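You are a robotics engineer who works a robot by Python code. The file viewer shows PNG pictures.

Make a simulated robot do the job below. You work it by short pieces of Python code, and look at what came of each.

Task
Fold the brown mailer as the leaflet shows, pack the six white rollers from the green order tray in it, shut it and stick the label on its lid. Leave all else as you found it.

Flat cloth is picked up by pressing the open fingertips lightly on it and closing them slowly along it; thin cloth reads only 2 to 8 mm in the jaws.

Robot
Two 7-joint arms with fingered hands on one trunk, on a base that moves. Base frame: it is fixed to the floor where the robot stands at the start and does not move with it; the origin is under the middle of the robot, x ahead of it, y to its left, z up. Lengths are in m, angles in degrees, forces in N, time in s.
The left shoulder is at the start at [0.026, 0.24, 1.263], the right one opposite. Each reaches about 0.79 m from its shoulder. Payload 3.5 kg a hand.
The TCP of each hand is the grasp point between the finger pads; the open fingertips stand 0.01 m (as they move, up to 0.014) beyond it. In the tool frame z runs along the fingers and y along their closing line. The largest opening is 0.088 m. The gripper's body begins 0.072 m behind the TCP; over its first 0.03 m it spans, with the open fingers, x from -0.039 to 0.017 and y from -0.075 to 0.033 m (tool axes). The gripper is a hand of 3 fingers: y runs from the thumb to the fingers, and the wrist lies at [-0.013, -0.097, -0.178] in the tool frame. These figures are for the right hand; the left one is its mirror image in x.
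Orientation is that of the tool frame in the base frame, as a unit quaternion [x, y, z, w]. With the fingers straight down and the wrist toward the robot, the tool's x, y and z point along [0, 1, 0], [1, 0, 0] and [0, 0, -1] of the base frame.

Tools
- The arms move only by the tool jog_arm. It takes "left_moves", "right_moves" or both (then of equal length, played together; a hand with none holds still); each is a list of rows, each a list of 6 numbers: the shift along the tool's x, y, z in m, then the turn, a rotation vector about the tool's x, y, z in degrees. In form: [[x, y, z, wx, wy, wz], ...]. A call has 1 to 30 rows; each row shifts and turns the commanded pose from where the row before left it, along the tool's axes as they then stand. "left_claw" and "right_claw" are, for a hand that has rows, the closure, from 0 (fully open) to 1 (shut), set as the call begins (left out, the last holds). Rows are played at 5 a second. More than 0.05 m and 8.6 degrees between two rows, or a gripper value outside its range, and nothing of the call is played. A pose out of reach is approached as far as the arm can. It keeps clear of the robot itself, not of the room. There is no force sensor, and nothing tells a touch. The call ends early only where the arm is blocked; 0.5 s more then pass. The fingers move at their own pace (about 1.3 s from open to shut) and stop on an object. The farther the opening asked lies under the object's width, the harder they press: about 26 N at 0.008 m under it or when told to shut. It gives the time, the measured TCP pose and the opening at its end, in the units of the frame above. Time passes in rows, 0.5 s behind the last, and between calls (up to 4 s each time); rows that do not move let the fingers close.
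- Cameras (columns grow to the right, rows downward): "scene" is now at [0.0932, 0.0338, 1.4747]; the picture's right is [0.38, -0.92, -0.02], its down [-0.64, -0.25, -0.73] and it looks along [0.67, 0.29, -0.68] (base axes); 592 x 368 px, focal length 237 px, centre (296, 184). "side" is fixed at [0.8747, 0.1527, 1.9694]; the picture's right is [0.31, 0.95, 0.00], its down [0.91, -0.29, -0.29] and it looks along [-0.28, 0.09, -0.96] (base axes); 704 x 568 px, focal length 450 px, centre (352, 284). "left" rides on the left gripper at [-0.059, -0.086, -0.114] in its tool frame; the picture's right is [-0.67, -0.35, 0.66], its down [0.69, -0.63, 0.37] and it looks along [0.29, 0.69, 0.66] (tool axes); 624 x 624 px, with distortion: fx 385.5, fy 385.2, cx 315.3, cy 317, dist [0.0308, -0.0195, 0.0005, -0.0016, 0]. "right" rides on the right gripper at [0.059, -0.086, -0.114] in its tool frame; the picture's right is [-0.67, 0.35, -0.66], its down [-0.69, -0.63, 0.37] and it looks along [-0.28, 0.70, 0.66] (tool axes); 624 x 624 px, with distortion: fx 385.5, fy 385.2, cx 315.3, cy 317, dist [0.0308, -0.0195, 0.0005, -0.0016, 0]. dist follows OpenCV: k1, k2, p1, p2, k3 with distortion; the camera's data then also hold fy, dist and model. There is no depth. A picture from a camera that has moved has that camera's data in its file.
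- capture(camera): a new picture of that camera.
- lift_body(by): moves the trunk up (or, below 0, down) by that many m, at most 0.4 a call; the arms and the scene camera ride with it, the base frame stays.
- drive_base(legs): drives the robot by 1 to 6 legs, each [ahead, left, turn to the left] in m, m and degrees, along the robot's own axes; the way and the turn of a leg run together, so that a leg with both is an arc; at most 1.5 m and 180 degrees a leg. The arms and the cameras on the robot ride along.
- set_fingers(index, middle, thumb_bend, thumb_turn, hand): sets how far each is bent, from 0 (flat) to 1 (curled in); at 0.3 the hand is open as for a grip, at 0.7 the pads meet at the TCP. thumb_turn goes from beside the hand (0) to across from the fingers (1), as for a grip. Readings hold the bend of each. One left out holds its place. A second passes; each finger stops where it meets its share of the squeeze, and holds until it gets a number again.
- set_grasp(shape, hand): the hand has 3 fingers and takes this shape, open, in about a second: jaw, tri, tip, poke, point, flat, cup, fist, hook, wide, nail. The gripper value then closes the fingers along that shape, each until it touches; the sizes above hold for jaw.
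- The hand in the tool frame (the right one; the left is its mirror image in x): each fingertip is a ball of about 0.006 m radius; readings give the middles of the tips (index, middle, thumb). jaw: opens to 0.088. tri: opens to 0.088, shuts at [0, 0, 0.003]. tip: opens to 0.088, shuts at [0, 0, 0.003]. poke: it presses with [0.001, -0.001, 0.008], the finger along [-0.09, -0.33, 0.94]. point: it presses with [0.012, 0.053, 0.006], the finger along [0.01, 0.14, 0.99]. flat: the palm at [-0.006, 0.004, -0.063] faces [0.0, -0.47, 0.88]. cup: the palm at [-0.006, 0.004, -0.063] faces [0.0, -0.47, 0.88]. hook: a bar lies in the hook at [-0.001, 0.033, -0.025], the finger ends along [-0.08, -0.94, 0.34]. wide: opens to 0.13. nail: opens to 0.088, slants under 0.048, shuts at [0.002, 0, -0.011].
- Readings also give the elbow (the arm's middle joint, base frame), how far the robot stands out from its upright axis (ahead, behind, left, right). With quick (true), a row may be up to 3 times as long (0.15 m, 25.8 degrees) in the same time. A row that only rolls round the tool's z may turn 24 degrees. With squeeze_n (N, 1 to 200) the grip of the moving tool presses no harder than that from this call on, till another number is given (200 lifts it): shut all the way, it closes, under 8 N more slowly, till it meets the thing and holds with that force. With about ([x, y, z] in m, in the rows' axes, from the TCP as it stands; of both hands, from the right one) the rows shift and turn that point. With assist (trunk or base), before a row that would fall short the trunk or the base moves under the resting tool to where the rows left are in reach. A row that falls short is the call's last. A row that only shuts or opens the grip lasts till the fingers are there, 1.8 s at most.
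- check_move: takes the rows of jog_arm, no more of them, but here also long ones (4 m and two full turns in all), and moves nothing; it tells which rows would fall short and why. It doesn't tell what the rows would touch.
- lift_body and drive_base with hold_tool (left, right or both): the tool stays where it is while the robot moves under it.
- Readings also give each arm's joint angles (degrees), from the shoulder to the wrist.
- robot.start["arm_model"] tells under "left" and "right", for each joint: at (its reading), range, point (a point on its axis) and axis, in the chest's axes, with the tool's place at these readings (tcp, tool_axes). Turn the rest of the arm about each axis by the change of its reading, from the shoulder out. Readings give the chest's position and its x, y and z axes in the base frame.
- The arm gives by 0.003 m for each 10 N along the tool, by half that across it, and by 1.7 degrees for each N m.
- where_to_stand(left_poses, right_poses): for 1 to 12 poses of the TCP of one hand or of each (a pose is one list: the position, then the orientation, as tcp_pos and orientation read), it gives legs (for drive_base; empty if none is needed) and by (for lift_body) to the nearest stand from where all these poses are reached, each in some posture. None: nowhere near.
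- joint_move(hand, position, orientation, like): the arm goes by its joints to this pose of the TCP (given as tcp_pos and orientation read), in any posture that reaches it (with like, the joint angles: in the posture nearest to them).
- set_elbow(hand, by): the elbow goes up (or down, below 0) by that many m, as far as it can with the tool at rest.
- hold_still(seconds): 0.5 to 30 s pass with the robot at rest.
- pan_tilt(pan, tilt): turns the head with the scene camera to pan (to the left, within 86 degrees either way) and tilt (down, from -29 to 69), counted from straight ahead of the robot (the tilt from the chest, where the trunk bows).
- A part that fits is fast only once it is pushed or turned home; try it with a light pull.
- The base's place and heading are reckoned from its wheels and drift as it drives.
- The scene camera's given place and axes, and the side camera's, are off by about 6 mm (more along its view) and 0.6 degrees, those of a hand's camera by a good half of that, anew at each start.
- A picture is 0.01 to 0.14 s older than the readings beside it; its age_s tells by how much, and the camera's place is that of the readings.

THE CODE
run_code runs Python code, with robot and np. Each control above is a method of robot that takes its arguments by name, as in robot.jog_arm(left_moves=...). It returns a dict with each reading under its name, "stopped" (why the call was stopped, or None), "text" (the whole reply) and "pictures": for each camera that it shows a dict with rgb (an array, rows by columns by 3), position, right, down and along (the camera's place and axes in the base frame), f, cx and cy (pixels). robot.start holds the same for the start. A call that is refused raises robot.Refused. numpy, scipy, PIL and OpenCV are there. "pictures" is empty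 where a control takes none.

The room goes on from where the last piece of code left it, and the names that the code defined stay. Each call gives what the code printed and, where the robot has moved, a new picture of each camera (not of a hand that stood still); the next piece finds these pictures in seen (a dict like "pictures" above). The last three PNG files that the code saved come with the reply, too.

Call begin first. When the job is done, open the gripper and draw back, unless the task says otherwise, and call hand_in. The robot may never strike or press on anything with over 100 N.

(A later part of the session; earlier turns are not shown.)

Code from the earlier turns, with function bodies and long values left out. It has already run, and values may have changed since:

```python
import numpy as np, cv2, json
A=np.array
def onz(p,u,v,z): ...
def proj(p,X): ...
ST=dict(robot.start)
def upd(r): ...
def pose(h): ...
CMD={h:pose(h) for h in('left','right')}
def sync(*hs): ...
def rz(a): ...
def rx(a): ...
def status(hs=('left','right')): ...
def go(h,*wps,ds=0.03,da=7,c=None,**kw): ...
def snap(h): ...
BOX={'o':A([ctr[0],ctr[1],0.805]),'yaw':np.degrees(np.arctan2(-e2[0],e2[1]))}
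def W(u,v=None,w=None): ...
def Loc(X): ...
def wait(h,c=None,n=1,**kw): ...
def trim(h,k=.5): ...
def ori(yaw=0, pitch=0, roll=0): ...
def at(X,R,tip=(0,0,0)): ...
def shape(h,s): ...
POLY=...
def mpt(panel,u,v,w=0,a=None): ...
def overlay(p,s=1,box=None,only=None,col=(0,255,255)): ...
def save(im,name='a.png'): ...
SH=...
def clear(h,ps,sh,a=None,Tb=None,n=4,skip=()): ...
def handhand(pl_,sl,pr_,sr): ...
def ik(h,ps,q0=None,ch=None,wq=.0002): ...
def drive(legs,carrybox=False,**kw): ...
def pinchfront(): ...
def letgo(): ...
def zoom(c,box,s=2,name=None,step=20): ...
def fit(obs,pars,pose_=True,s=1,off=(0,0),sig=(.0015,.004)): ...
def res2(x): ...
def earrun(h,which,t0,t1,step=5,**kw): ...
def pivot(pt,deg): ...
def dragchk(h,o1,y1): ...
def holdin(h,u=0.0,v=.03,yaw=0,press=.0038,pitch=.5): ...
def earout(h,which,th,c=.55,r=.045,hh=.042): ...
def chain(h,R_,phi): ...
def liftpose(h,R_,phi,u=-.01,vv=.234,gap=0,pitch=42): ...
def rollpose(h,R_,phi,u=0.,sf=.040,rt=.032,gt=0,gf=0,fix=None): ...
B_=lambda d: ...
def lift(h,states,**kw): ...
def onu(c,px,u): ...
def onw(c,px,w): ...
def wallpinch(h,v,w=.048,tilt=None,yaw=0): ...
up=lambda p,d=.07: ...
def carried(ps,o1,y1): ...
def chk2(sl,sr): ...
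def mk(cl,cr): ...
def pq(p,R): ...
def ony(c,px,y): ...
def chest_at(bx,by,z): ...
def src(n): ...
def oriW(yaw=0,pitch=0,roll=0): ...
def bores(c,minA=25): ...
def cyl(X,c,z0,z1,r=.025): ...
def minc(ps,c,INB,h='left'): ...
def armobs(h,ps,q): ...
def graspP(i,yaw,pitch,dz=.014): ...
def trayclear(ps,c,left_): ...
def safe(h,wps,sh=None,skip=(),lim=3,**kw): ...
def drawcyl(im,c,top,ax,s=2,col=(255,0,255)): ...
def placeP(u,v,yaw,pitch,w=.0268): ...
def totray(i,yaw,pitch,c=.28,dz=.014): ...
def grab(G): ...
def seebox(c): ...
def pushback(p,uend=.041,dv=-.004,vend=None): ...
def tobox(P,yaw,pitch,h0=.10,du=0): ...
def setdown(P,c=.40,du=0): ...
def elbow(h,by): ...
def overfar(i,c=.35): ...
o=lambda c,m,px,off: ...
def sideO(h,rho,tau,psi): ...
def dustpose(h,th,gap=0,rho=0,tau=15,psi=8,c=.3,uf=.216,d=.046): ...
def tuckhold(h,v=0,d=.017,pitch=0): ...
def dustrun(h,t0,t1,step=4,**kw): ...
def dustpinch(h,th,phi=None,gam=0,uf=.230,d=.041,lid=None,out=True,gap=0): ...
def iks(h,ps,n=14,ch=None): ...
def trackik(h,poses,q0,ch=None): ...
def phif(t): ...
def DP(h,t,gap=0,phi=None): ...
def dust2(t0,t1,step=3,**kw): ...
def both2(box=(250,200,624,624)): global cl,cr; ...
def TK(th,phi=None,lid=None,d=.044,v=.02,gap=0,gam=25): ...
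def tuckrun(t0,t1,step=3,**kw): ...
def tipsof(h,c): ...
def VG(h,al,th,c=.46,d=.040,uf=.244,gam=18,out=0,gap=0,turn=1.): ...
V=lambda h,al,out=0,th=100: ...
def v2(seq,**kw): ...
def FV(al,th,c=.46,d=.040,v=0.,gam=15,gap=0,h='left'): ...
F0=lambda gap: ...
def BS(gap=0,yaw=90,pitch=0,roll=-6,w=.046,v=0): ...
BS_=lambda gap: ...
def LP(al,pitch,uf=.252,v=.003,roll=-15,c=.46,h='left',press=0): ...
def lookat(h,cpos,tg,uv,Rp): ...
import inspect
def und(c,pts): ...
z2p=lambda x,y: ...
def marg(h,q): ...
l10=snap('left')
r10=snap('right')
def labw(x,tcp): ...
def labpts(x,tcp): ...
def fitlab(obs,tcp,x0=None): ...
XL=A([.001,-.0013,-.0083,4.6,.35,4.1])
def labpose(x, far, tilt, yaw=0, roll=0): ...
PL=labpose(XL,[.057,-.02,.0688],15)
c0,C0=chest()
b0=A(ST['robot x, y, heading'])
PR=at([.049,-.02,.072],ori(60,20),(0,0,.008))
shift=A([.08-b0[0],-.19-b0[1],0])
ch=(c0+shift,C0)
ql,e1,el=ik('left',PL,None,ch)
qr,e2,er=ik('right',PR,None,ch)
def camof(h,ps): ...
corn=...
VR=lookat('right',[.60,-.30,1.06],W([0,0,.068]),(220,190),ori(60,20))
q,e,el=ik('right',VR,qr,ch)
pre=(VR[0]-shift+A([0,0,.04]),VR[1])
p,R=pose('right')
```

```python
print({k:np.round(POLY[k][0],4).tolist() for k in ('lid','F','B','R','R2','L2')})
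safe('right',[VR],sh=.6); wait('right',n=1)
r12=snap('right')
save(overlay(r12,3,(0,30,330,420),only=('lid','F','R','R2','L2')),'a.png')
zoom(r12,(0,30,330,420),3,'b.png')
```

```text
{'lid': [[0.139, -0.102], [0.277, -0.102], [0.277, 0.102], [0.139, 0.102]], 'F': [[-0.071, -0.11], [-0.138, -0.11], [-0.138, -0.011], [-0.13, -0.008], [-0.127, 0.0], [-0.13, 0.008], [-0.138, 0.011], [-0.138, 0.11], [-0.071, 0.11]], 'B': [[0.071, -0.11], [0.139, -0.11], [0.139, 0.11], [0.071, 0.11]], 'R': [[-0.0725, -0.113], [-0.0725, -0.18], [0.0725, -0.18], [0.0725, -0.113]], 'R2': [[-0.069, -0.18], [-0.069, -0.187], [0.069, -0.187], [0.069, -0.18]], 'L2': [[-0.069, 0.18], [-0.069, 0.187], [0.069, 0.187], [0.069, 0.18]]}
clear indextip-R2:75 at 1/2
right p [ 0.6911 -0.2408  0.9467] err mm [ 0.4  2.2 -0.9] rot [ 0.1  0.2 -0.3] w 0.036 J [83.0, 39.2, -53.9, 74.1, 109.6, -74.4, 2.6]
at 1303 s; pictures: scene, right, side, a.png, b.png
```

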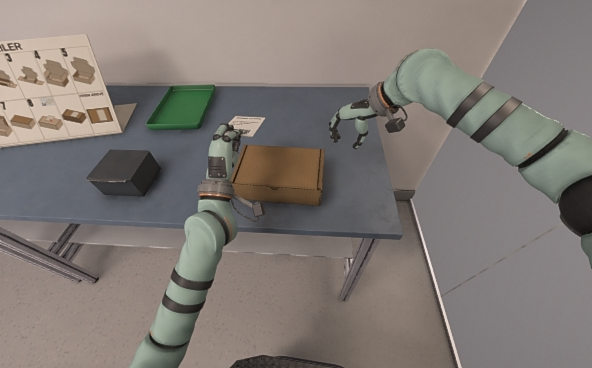

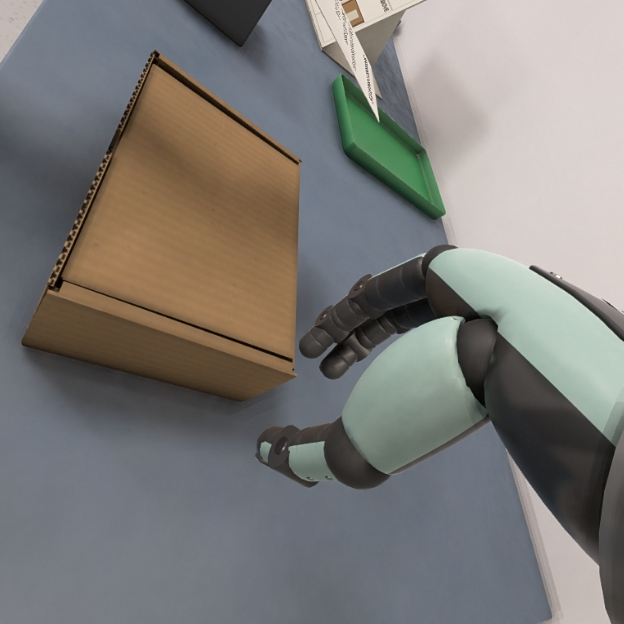

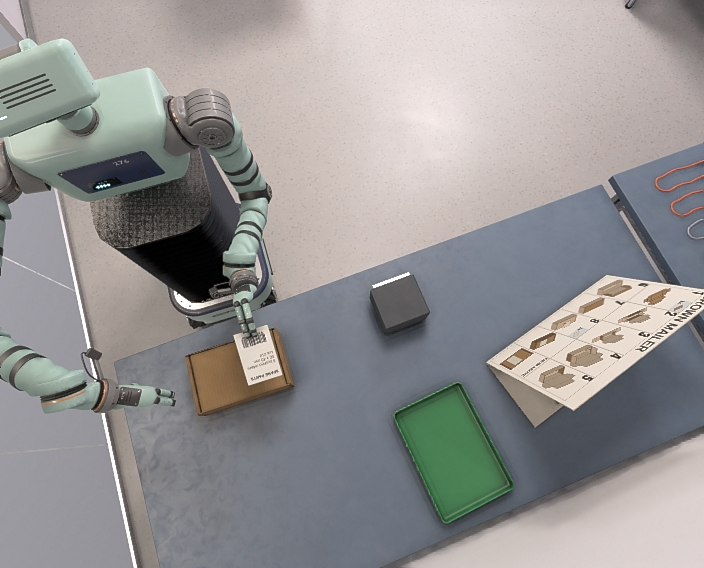

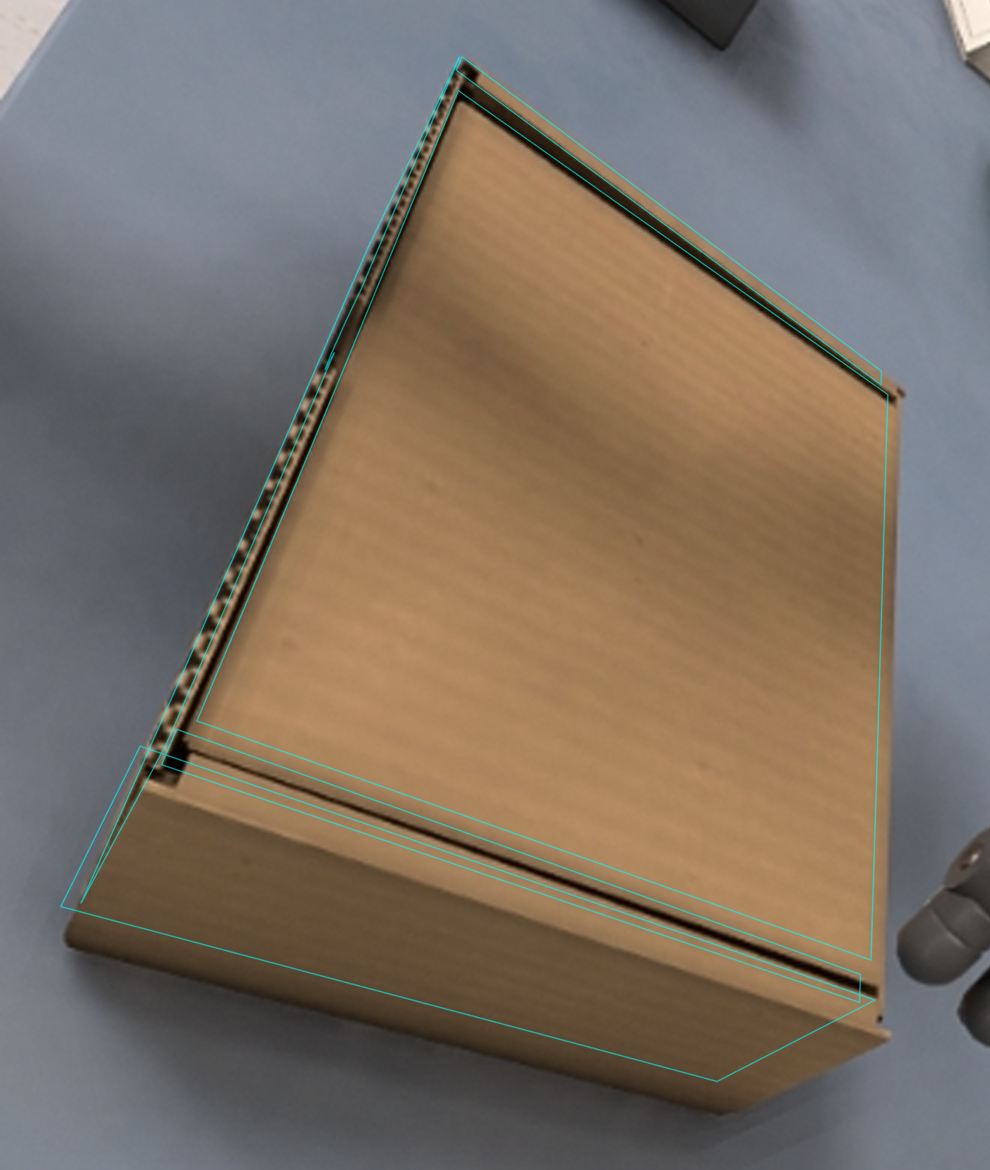

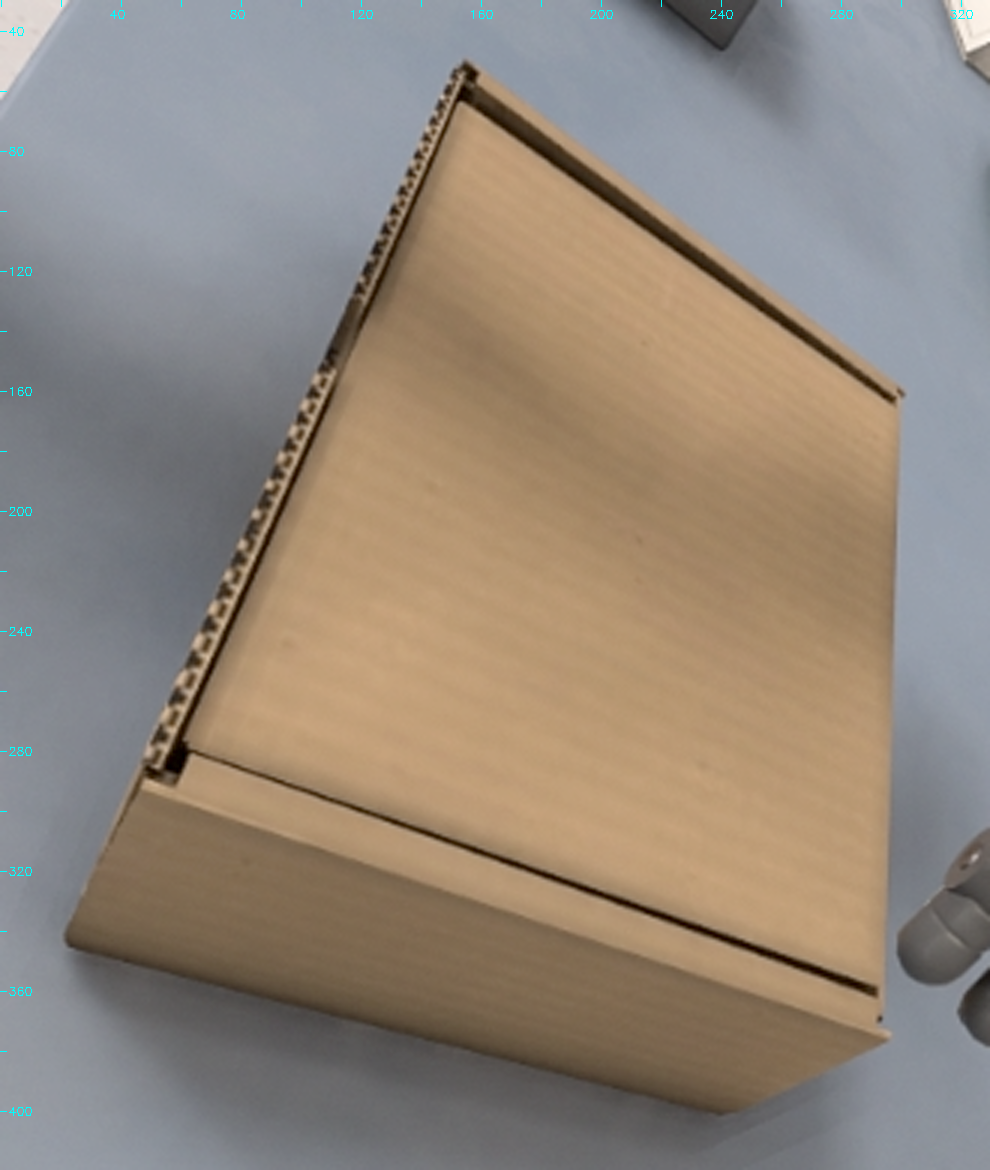

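```python
zp=lambda x,y:((x+.5)/3-.5,30+(y+.5)/3-.5)
pc={'FR':zp(141,785),'BR':zp(891,1037),'BL':zp(904,392),'FL':zp(465,60)}
for z in (.869,.8705,.872):
    Q={k:onz(r12,*v,z) for k,v in pc.items()}
    print(z,{k:Loc(v).round(4)[...,:2].tolist() for k,v in Q.items()},np.linalg.norm(Q['FR']-Q['BR']).round(4),np.linalg.norm(Q['FL']-Q['BL']).round(4),np.linalg.norm(Q['FR']-Q['FL']).round(4),np.linalg.norm(Q['BR']-Q['BL']).round(4))
print('bottom',Loc(onz(r12,*zp(66,940),.801)).round(4),Loc(onz(r12,*zp(728,1113),.801)).round(4))
print('lid',[Loc(onz(r12,*zp(*p),z)).round(4).tolist() for p,z in(((189,744),.8685),((878,988),.871),((893,403),.871),((460,102),.8685))])
l12=snap('left'); zoom(l12,(360,300,540,520),4,'a.png')
```

```text
0.869 {'FR': [-0.0704, -0.1187], 'BR': [0.0769, -0.12], 'BL': [0.0772, 0.1076], 'FL': [-0.0681, 0.1092]} 0.1473 0.1453 0.2279 0.2275
0.8705 {'FR': [-0.0704, -0.1195], 'BR': [0.0757, -0.1208], 'BL': [0.076, 0.105], 'FL': [-0.0681, 0.1066]} 0.1461 0.1442 0.2261 0.2258
0.872 {'FR': [-0.0704, -0.1203], 'BR': [0.0745, -0.1216], 'BL': [0.0748, 0.1024], 'FL': [-0.0682, 0.104]} 0.145 0.143 0.2243 0.224
bottom [-0.0695 -0.118  -0.0015] [ 0.077  -0.1195 -0.0015]
lid [[-0.0667, -0.1087, 0.066], [0.0713, -0.1102, 0.0685], [0.0712, 0.0948, 0.0685], [-0.0657, 0.0925, 0.066]]
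at 1303 s; pictures: a.png
```

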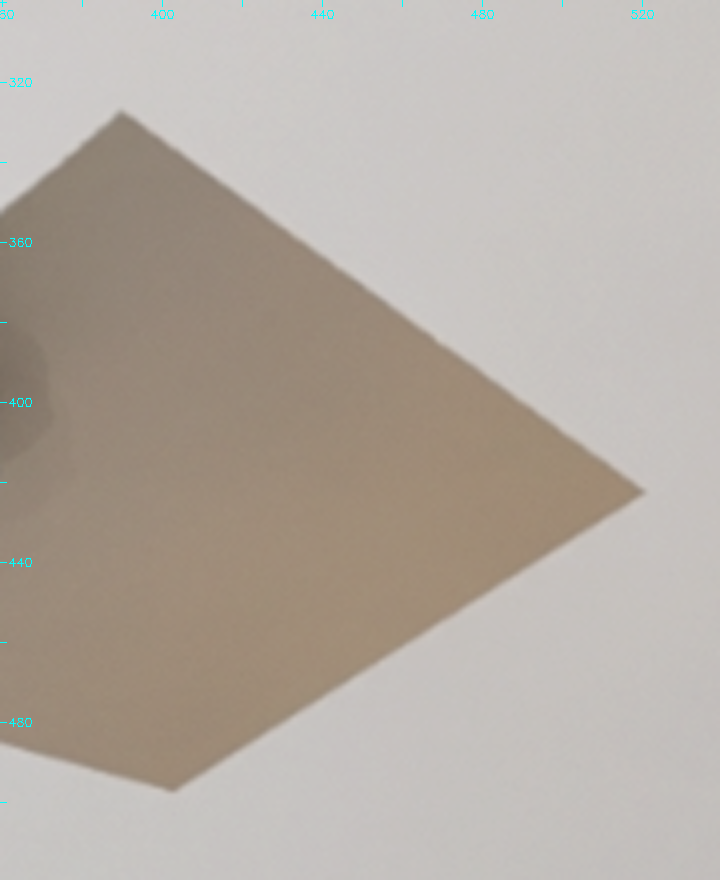

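```python
BOX['o']=W([.003,-.0069,0]); BOX['yaw']-=.5; print(BOX)
XL=fitlab([(l12,'NR',(389.7,326.8)),(l12,'FR',(521.2,422.2)),(l12,'FL',(402.5,497.2))],l12['tcp'],XL)
PL=labpose(XL,[.057,-.02,.0688],15); print(PL[0],clear('left',PL,1))
safe('left',[up(PL,.06),up(PL,.02)],sh=1,ds=.015,da=3); trim('left')
print(ST['left_elbow'],ST['left_fingertips'])
l13=snap('left'); r13=snap('right')
def showlab(c,box,s,name,x=None):
    im=zoom(c,box,s); ov=im.copy()
    for P,col in((W(A([[.057,-.058,.0686],[.057,.018,.0686],[-.057,.018,.0665],[-.057,-.058,.0665]])),(0,255,0)),(None if x is None else A([labpts(x,pose('left'))[k] for k in('FR','FL','NL','NR')]),(255,0,0))):
        if P is None: continue
        uv=(proj(c,P)-A(box[:2])+.5)*s-.5; cv2.polylines(ov,[(uv*16).astype(np.int32)],True,col,1,cv2.LINE_AA,4)
    save(cv2.addWeighted(im,.4,ov,.6,0),name)
showlab(r13,(0,30,330,400),3,'a.png',XL)
```

```text
{'o': array([ 0.6753, -0.082 ,  0.8025]), 'yaw': np.float64(-0.02186831900206876)}
lab [ 0.1 -1.  -8.8] [5.4 0.4 4.1] res [-0.  0. -0.  0.  0. -0.]
[ 0.631  -0.1021  0.9003] thumb-F:6 thumb-lid:8 thumb-tuck:9 thenar-F:10
clear thenar-F:25 at 5/6
left p [ 0.6283 -0.1024  0.9221] err mm [-2.7 -0.3  1.8] rot [ 0.   0.1 -0. ] w 0.0 J [18.0, 13.4, -32.6, 105.2, 66.0, 50.3, -88.8]
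[0.2106, 0.0874, 0.8184] [[-0.0072, 0.0023, 0.0026], [0.0087, 0.0037, 0.0031], [-0.0016, -0.0051, 0.0019]]
at 1305 s; pictures: scene, left, side, a.png
```

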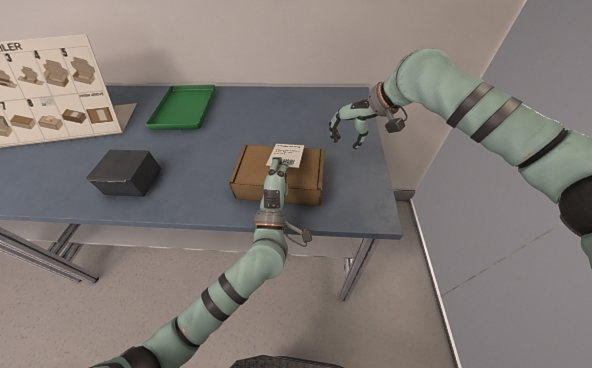

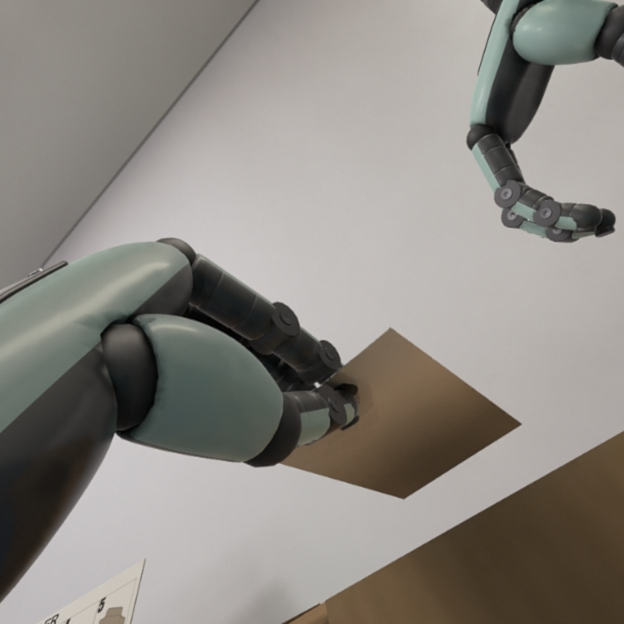

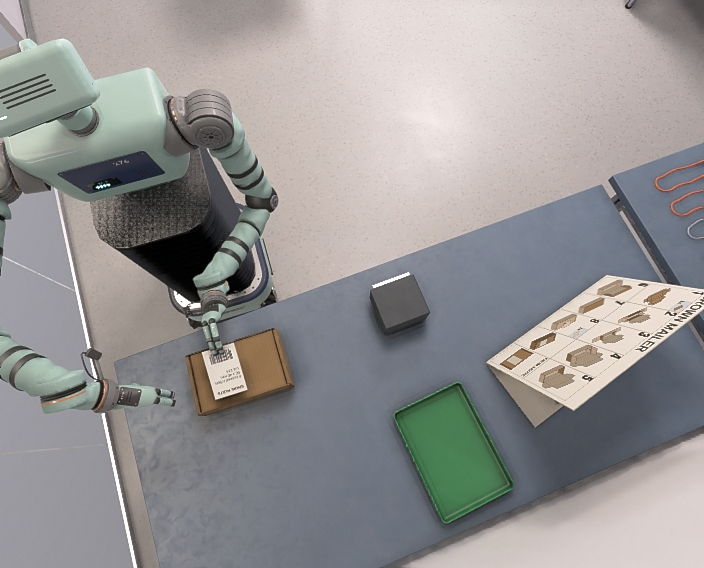

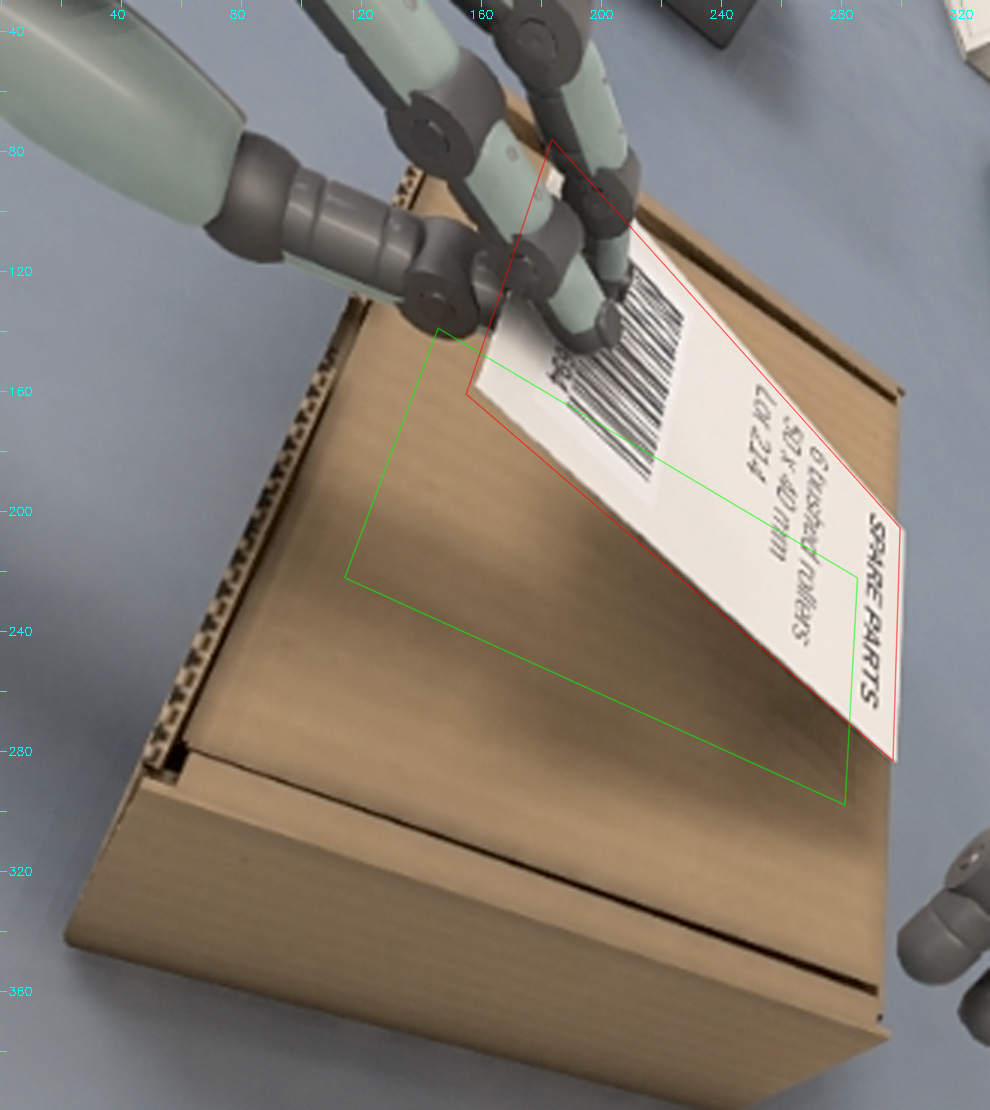

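```python
zp=lambda x,y:((x+.5)/3-.5,30+(y+.5)/3-.5)
XLr=fitlab([(r13,'NR',zp(474,385)),(r13,'FR',zp(897,764)),(r13,'FL',zp(905,526)),(l13,'NR',(389.7,326.8)),(l13,'FR',(521.4,423.2)),(l13,'FL',(403.3,498.2))],l13['tcp'],XL)
print({k:Loc(v).round(4).tolist() for k,v in labpts(XLr,pose('left')).items()})
PL=labpose(XLr,[.0565,-.02,.0688],15)
def goto(h,ps,ds=.004,da=2):
    # keep the trim offset
    d=CMD[h][0]-pose(h)[0]; dR=CMD[h][1]*pose(h)[1].inv()
    go(h,(ps[0]+d,dR*ps[1]),ds=ds,da=da,quiet=True); print(h,'off mm',((pose(h)[0]-ps[0])*1000).round(1),np.degrees((pose(h)[1]*ps[1].inv()).as_rotvec()).round(1))
goto('left',up(PL,.005)); goto('left',up(PL,.005))
l14=snap('left'); r14=snap('right'); showlab(r14,(60,60,330,340),4,'a.png',XLr)
print({k:Loc(v).round(4).tolist() for k,v in labpts(XLr,pose('left')).items()})
```

```text
lab [ 0.8 -0.4 -7.4] [5.9 0.  4.2] res [ 0.3  3.1 -1.1 -0.  -0.9  2.  -1.9 -0.2 -0.8 -0.2 -0.9 -0.8]
{'NR': [-0.0546, -0.0576, 0.1203], 'NL': [-0.054, 0.0184, 0.1204], 'FR': [0.0551, -0.0585, 0.0896], 'FL': [0.0558, 0.0175, 0.0897]}
left off mm [ 2.   0.3 -0.2] [ 0.2 -0.   0. ]
left off mm [-0.2 -0.2 -0.1] [ 0.1 -0.   0.1]
{'NR': [-0.0538, -0.0582, 0.1031], 'NL': [-0.0539, 0.0178, 0.1032], 'FR': [0.0564, -0.0579, 0.0737], 'FL': [0.0562, 0.0181, 0.0738]}
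at 1307 s; pictures: scene, left, side, a.png
```

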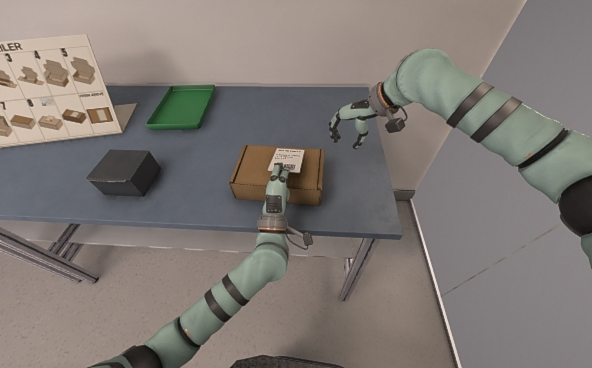

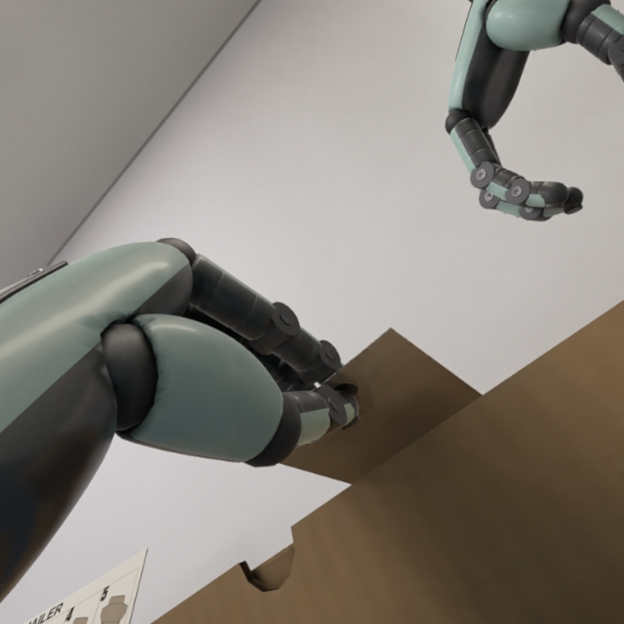

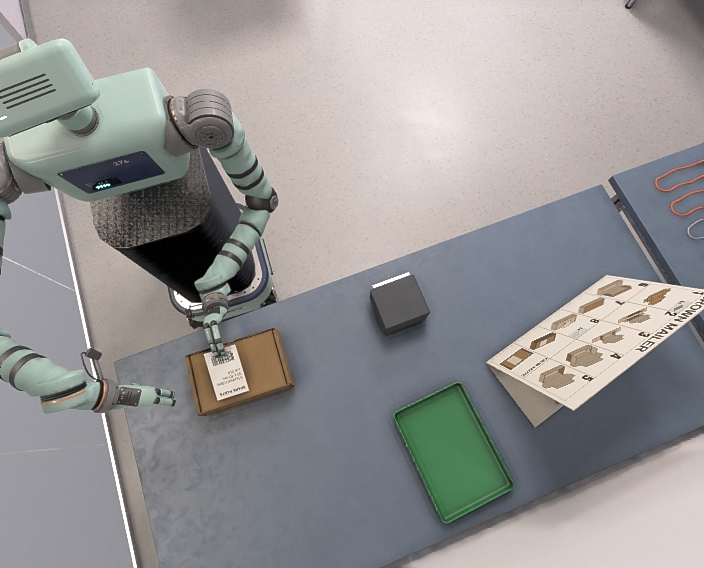

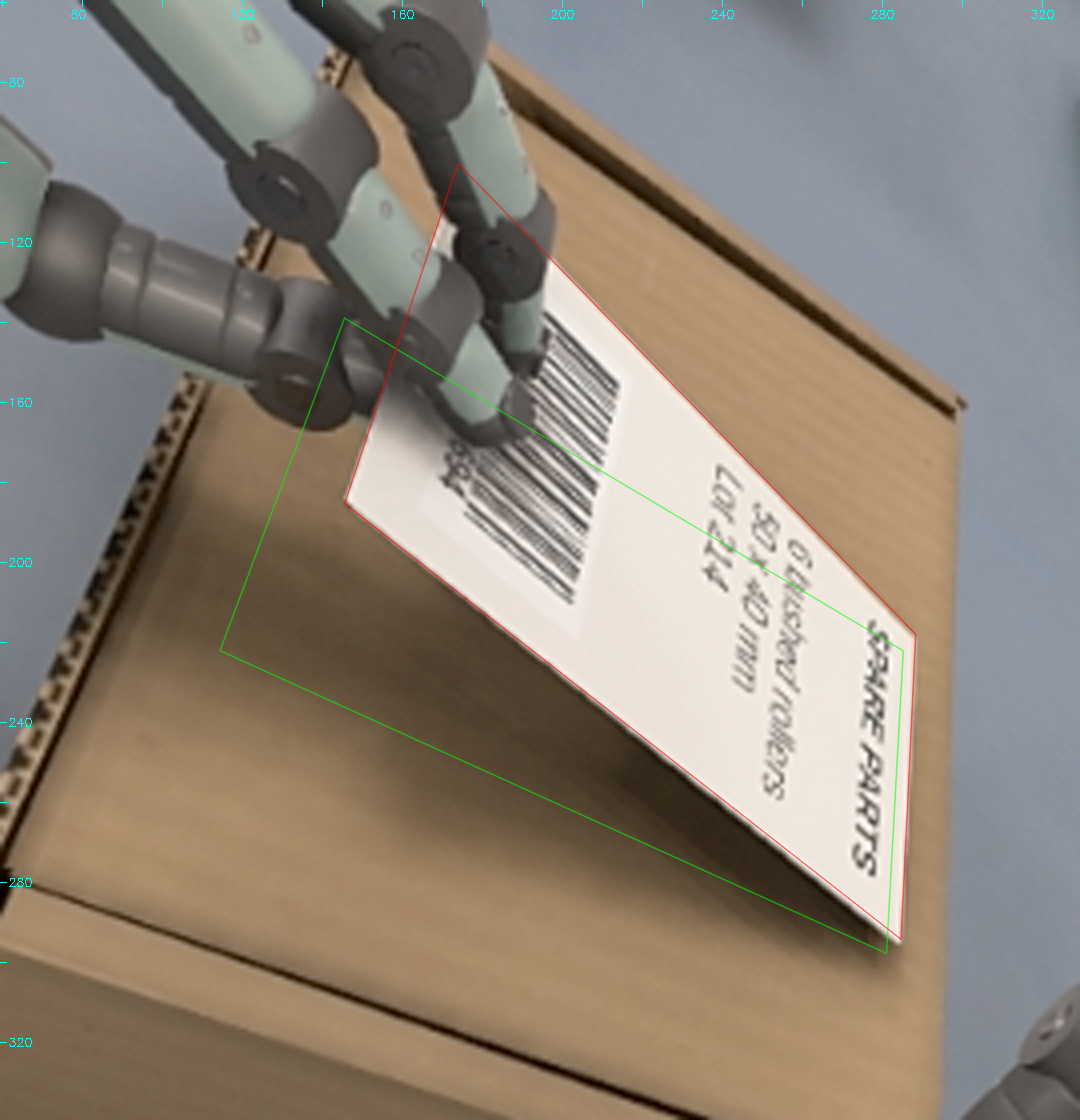

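```python
print(SH.keys())
shape('right','poke'); print(ST['right_fingertips'])
if 'poke' in SH: print(SH['poke'].round(4).tolist())
goto('left',up(PL,-.0005),ds=.002)
l15=snap('left'); r15=snap('right'); showlab(r15,(60,60,380,420),3,'a.png',XLr)
print({k:Loc(v).round(4).tolist() for k,v in labpts(XLr,pose('left')).items()},ST['left_fingertips'])
```

```text
dict_keys(['jaw0', 'jaw.5', 'jaw1', 'poke', 'point', 'nail', 'hook', 'flat'])
[[0.0017, 0.0026, 0.0031], [-0.008, -0.0031, -0.0349], [0.0107, 0.0009, -0.0311]]
[[0.007, 0.025, -0.068], [0.006, 0.013, -0.024], [0.005, 0.006, -0.006], [0.002, 0.0, 0.002], [-0.011, 0.025, -0.068], [-0.011, 0.025, -0.025], [-0.01, 0.0, -0.027], [-0.009, -0.003, -0.04], [0.004, -0.026, -0.079], [0.002, -0.039, -0.042], [0.001, -0.018, -0.018], [0.0, -0.002, -0.034]]
left off mm [-0.4 -2.8  0.2] [-0.4  0.1 -0.5]
{'NR': [-0.0544, -0.0607, 0.0983], 'NL': [-0.0537, 0.0153, 0.0977], 'FR': [0.0557, -0.0619, 0.0687], 'FL': [0.0564, 0.0141, 0.0681]} [[-0.0072, 0.0023, 0.0026], [0.0087, 0.0037, 0.0031], [-0.0016, -0.0051, 0.0019]]
at 1310 s; pictures: scene, right, left, side, a.png
```

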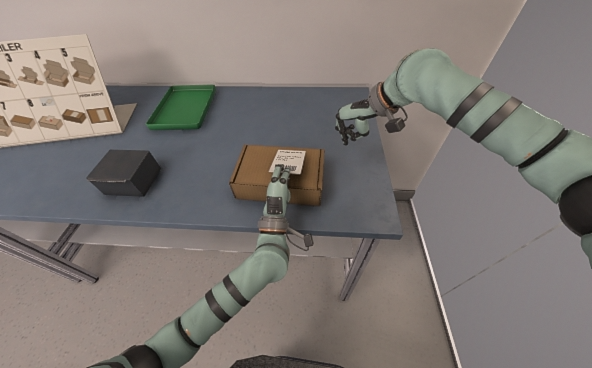

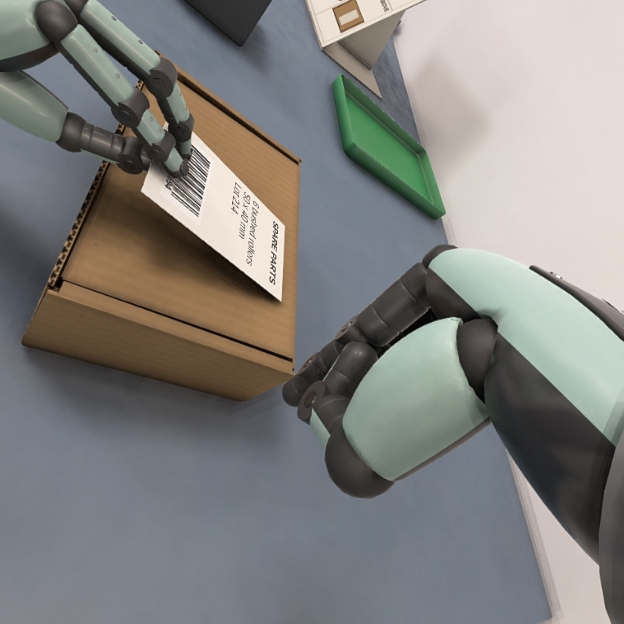

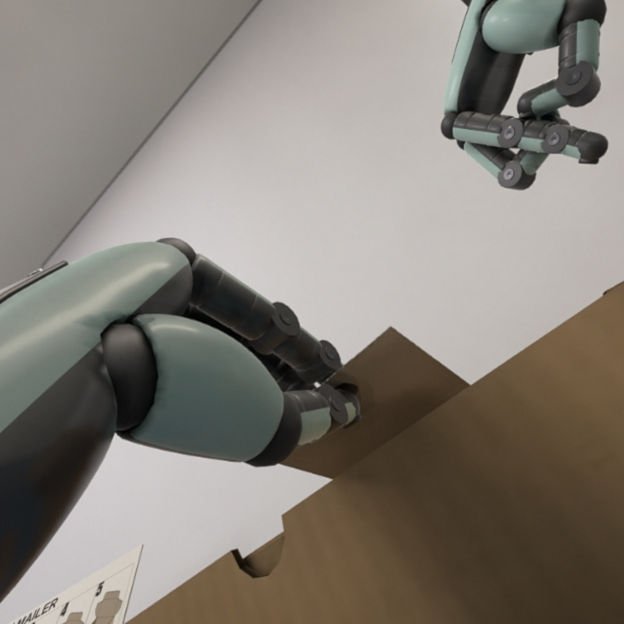

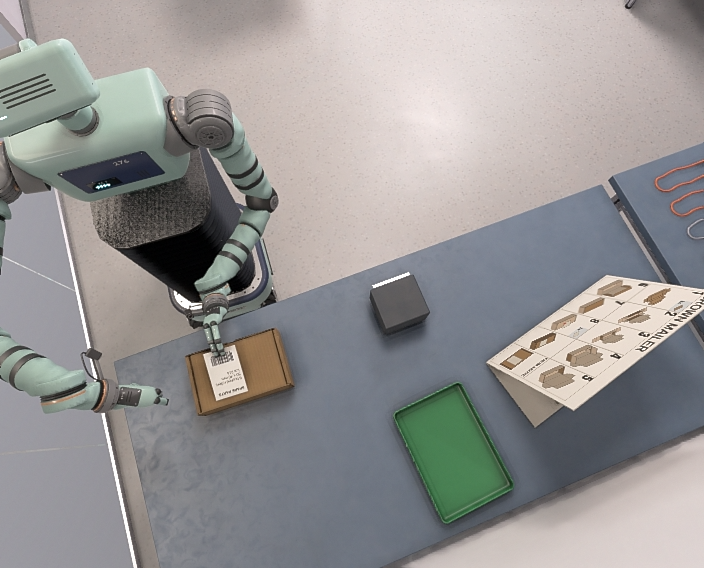

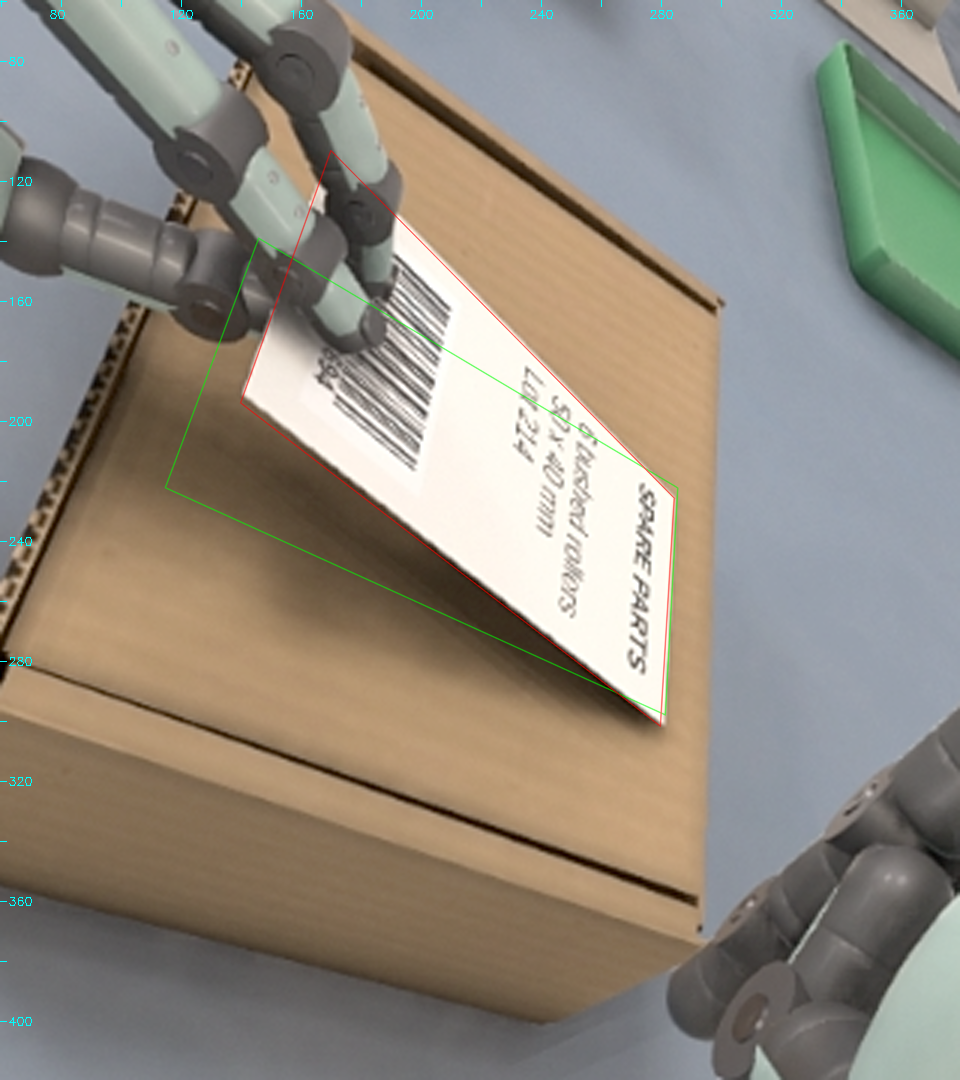

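```python
p,R=CMD['left']
go('left',(p+A([0,0,.002]),R),(p+A([.0004,.003,.002]),rz(.4)*rx(.3)*R),ds=.002,quiet=True); wait('left',n=2)
print({k:Loc(v).round(4).tolist() for k,v in labpts(XLr,pose('left')).items()})
p,R=CMD['left']; go('left',(p+A([0,0,-.003]),R),ds=.001,quiet=True); wait('left',n=2)
print({k:Loc(v).round(4).tolist() for k,v in labpts(XLr,pose('left')).items()},ST['left_fingertips'])
l16=snap('left'); r16=snap('right'); showlab(r16,(90,90,320,340),4,'a.png',XLr)
```

```text
{'NR': [-0.0529, -0.0575, 0.0997], 'NL': [-0.0532, 0.0185, 0.0999], 'FR': [0.0571, -0.0571, 0.0697], 'FL': [0.0568, 0.0189, 0.0699]}
{'NR': [-0.0542, -0.0565, 0.0958], 'NL': [-0.0543, 0.0195, 0.096], 'FR': [0.0558, -0.0563, 0.0661], 'FL': [0.0558, 0.0197, 0.0662]} [[-0.0072, 0.0023, 0.0026], [0.0087, 0.0037, 0.0031], [-0.0016, -0.0051, 0.0019]]
at 1313 s; pictures: scene, left, side, a.png
```

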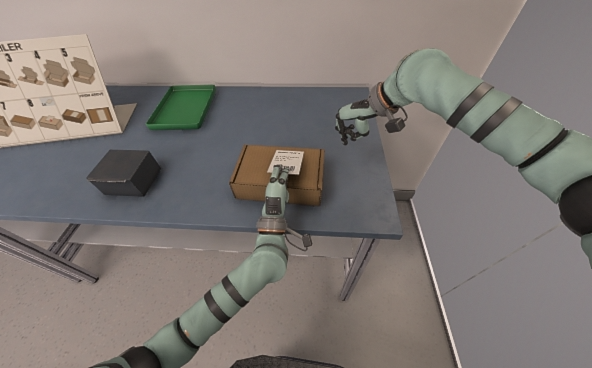

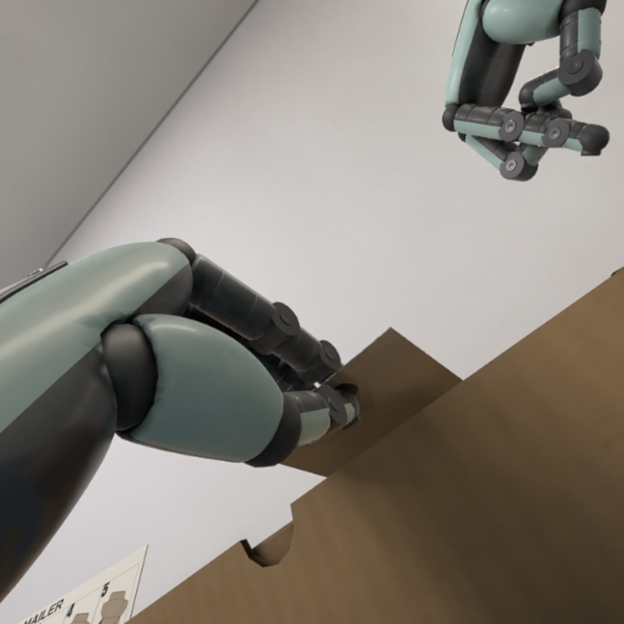

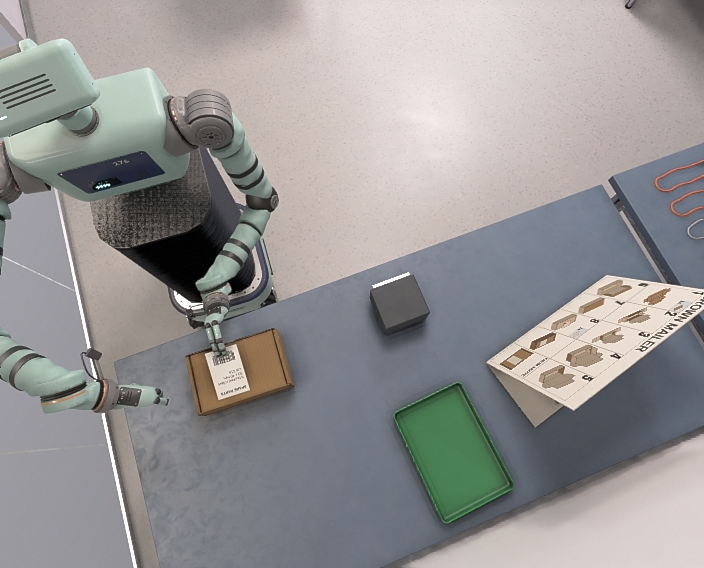

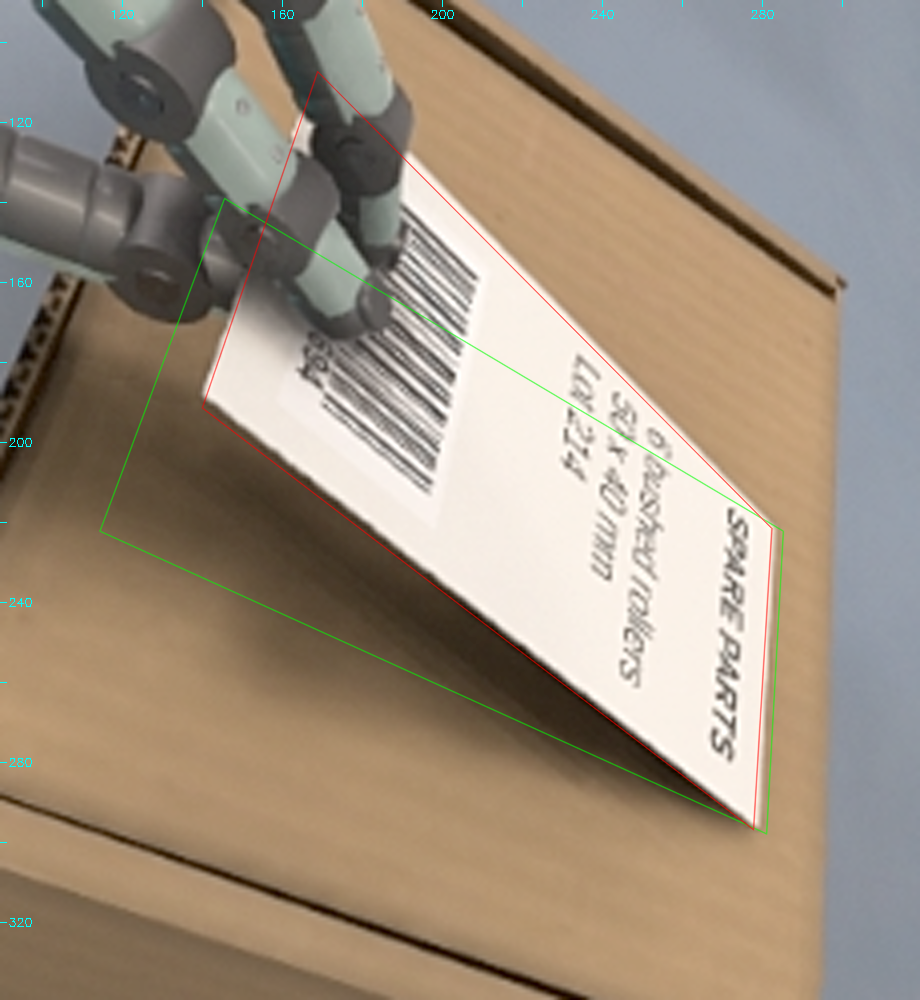

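```python
TIP=A([.0017,.0026,.0031]); Rk=ori(75,12)
PK=at([.047,-.020,.0769],Rk,TIP)
print(handhand(pose('left'),1,PK,'poke'),clear('right',PK,'poke'))
safe('right',[up(PK,.06),up(PK,.012)],sh='poke',ds=.02); trim('right'); wait('right',n=2); status(['right'])
p,R=pose('right'); print(Loc(p+R.apply(ST['right_fingertips'][0])).round(4),ST['right_elbow'])
print({k:Loc(v).round(4).tolist() for k,v in labpts(XLr,pose('left')).items()},ST['left_fingertips'])
r17=snap('right'); showlab(r17,(0,150,420,520),2,'a.png',XLr)
```

```text
indextip/thenar:72 indextip-lid:4 index-lid:13 thumb-lid:18 indextip-B:20
clear indextip-lid:16 at 6/7
right p [ 0.7243 -0.1049  0.8941] err mm [1.2 0.7 0.2] rot [-0.1 -0.2  0.2] w 0.0 J [85.7, 10.8, -45.8, 36.8, 110.1, -65.6, -31.0]
right p [ 0.7241 -0.1046  0.8941] err mm [0.4 0.6 0.1] rot [ 0.1 -0.1  0.1] w 0.0 J [85.7, 10.7, -45.8, 36.7, 110.2, -65.7, -31.0]
[ 0.0475 -0.0209  0.0891] [0.4513, -0.3872, 1.0521]
{'NR': [-0.0533, -0.0557, 0.0966], 'NL': [-0.0536, 0.0203, 0.0966], 'FR': [0.0567, -0.0553, 0.0668], 'FL': [0.0565, 0.0207, 0.0668]} [[-0.0072, 0.0023, 0.0026], [0.0087, 0.0037, 0.0031], [-0.0016, -0.0051, 0.0019]]
at 1317 s; pictures: scene, right, side, a.png
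```

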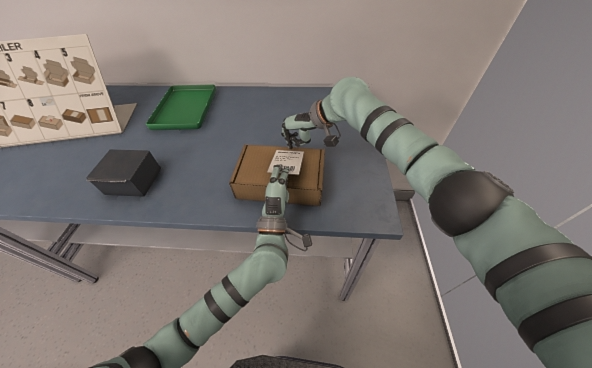

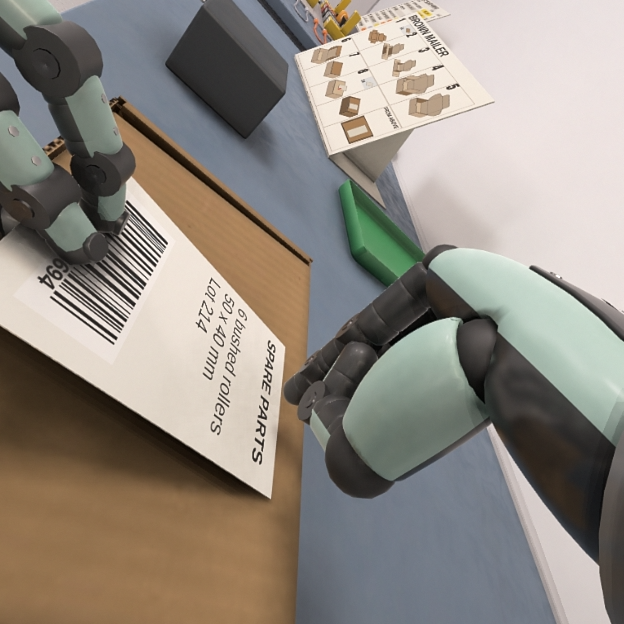

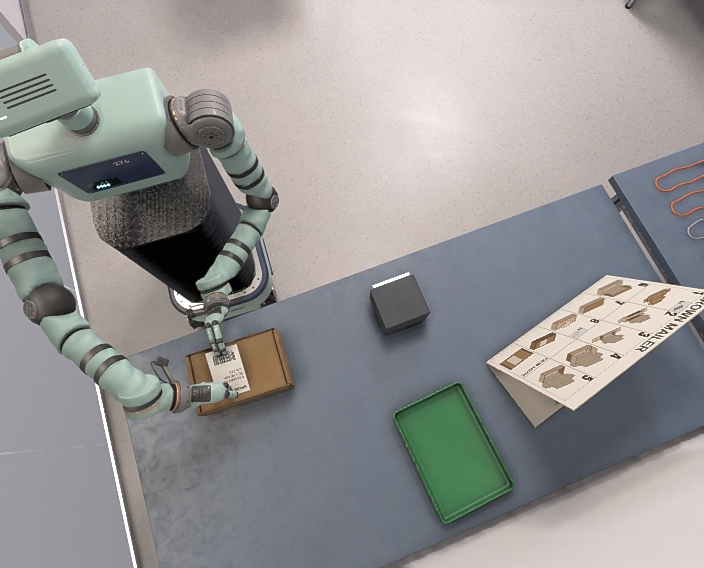

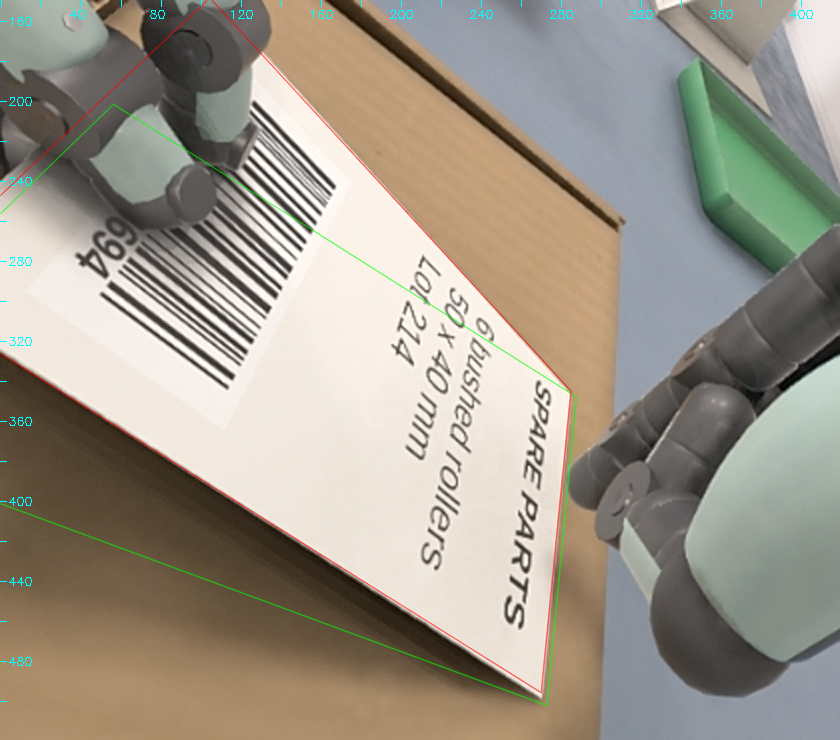

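```python
def tipR(): p,R=pose('right'); return Loc(p+R.apply(ST['right_fingertips'][0])).round(4)
p0,R0r=CMD['right']
for d in (.008,.012,.014,.016):
    go('right',(p0-A([0,0,d]),R0r),ds=.002,quiet=True); print(d,tipR(),((pose('right')[0]-CMD['right'][0])*1000).round(1),ST['right_fingertips'][0],Loc(pose('left')[0]).round(4))
r18=snap('right'); showlab(r18,(0,150,420,520),2,'a.png',XLr)
```

```text
0.008 [ 0.047  -0.0202  0.0805] [-0.1  1.3 -0.5] [0.0017, 0.0007, 0.0027] [-0.0461 -0.0184  0.0958]
0.012 [ 0.048  -0.0204  0.0757] [ 0.9  1.1 -1.3] [0.0017, 0.0007, 0.0027] [-0.0461 -0.0184  0.0958]
0.014 [ 0.0486 -0.0214  0.0757] [1.5 1.1 0.1] [0.0015, -0.0001, 0.0019] [-0.0462 -0.0185  0.096 ]
0.016 [ 0.0483 -0.0216  0.0755] [1.2 0.9 1.9] [0.0015, -0.0001, 0.0019] [-0.0464 -0.0186  0.0959]
at 1319 s; pictures: scene, right, side, a.png
```

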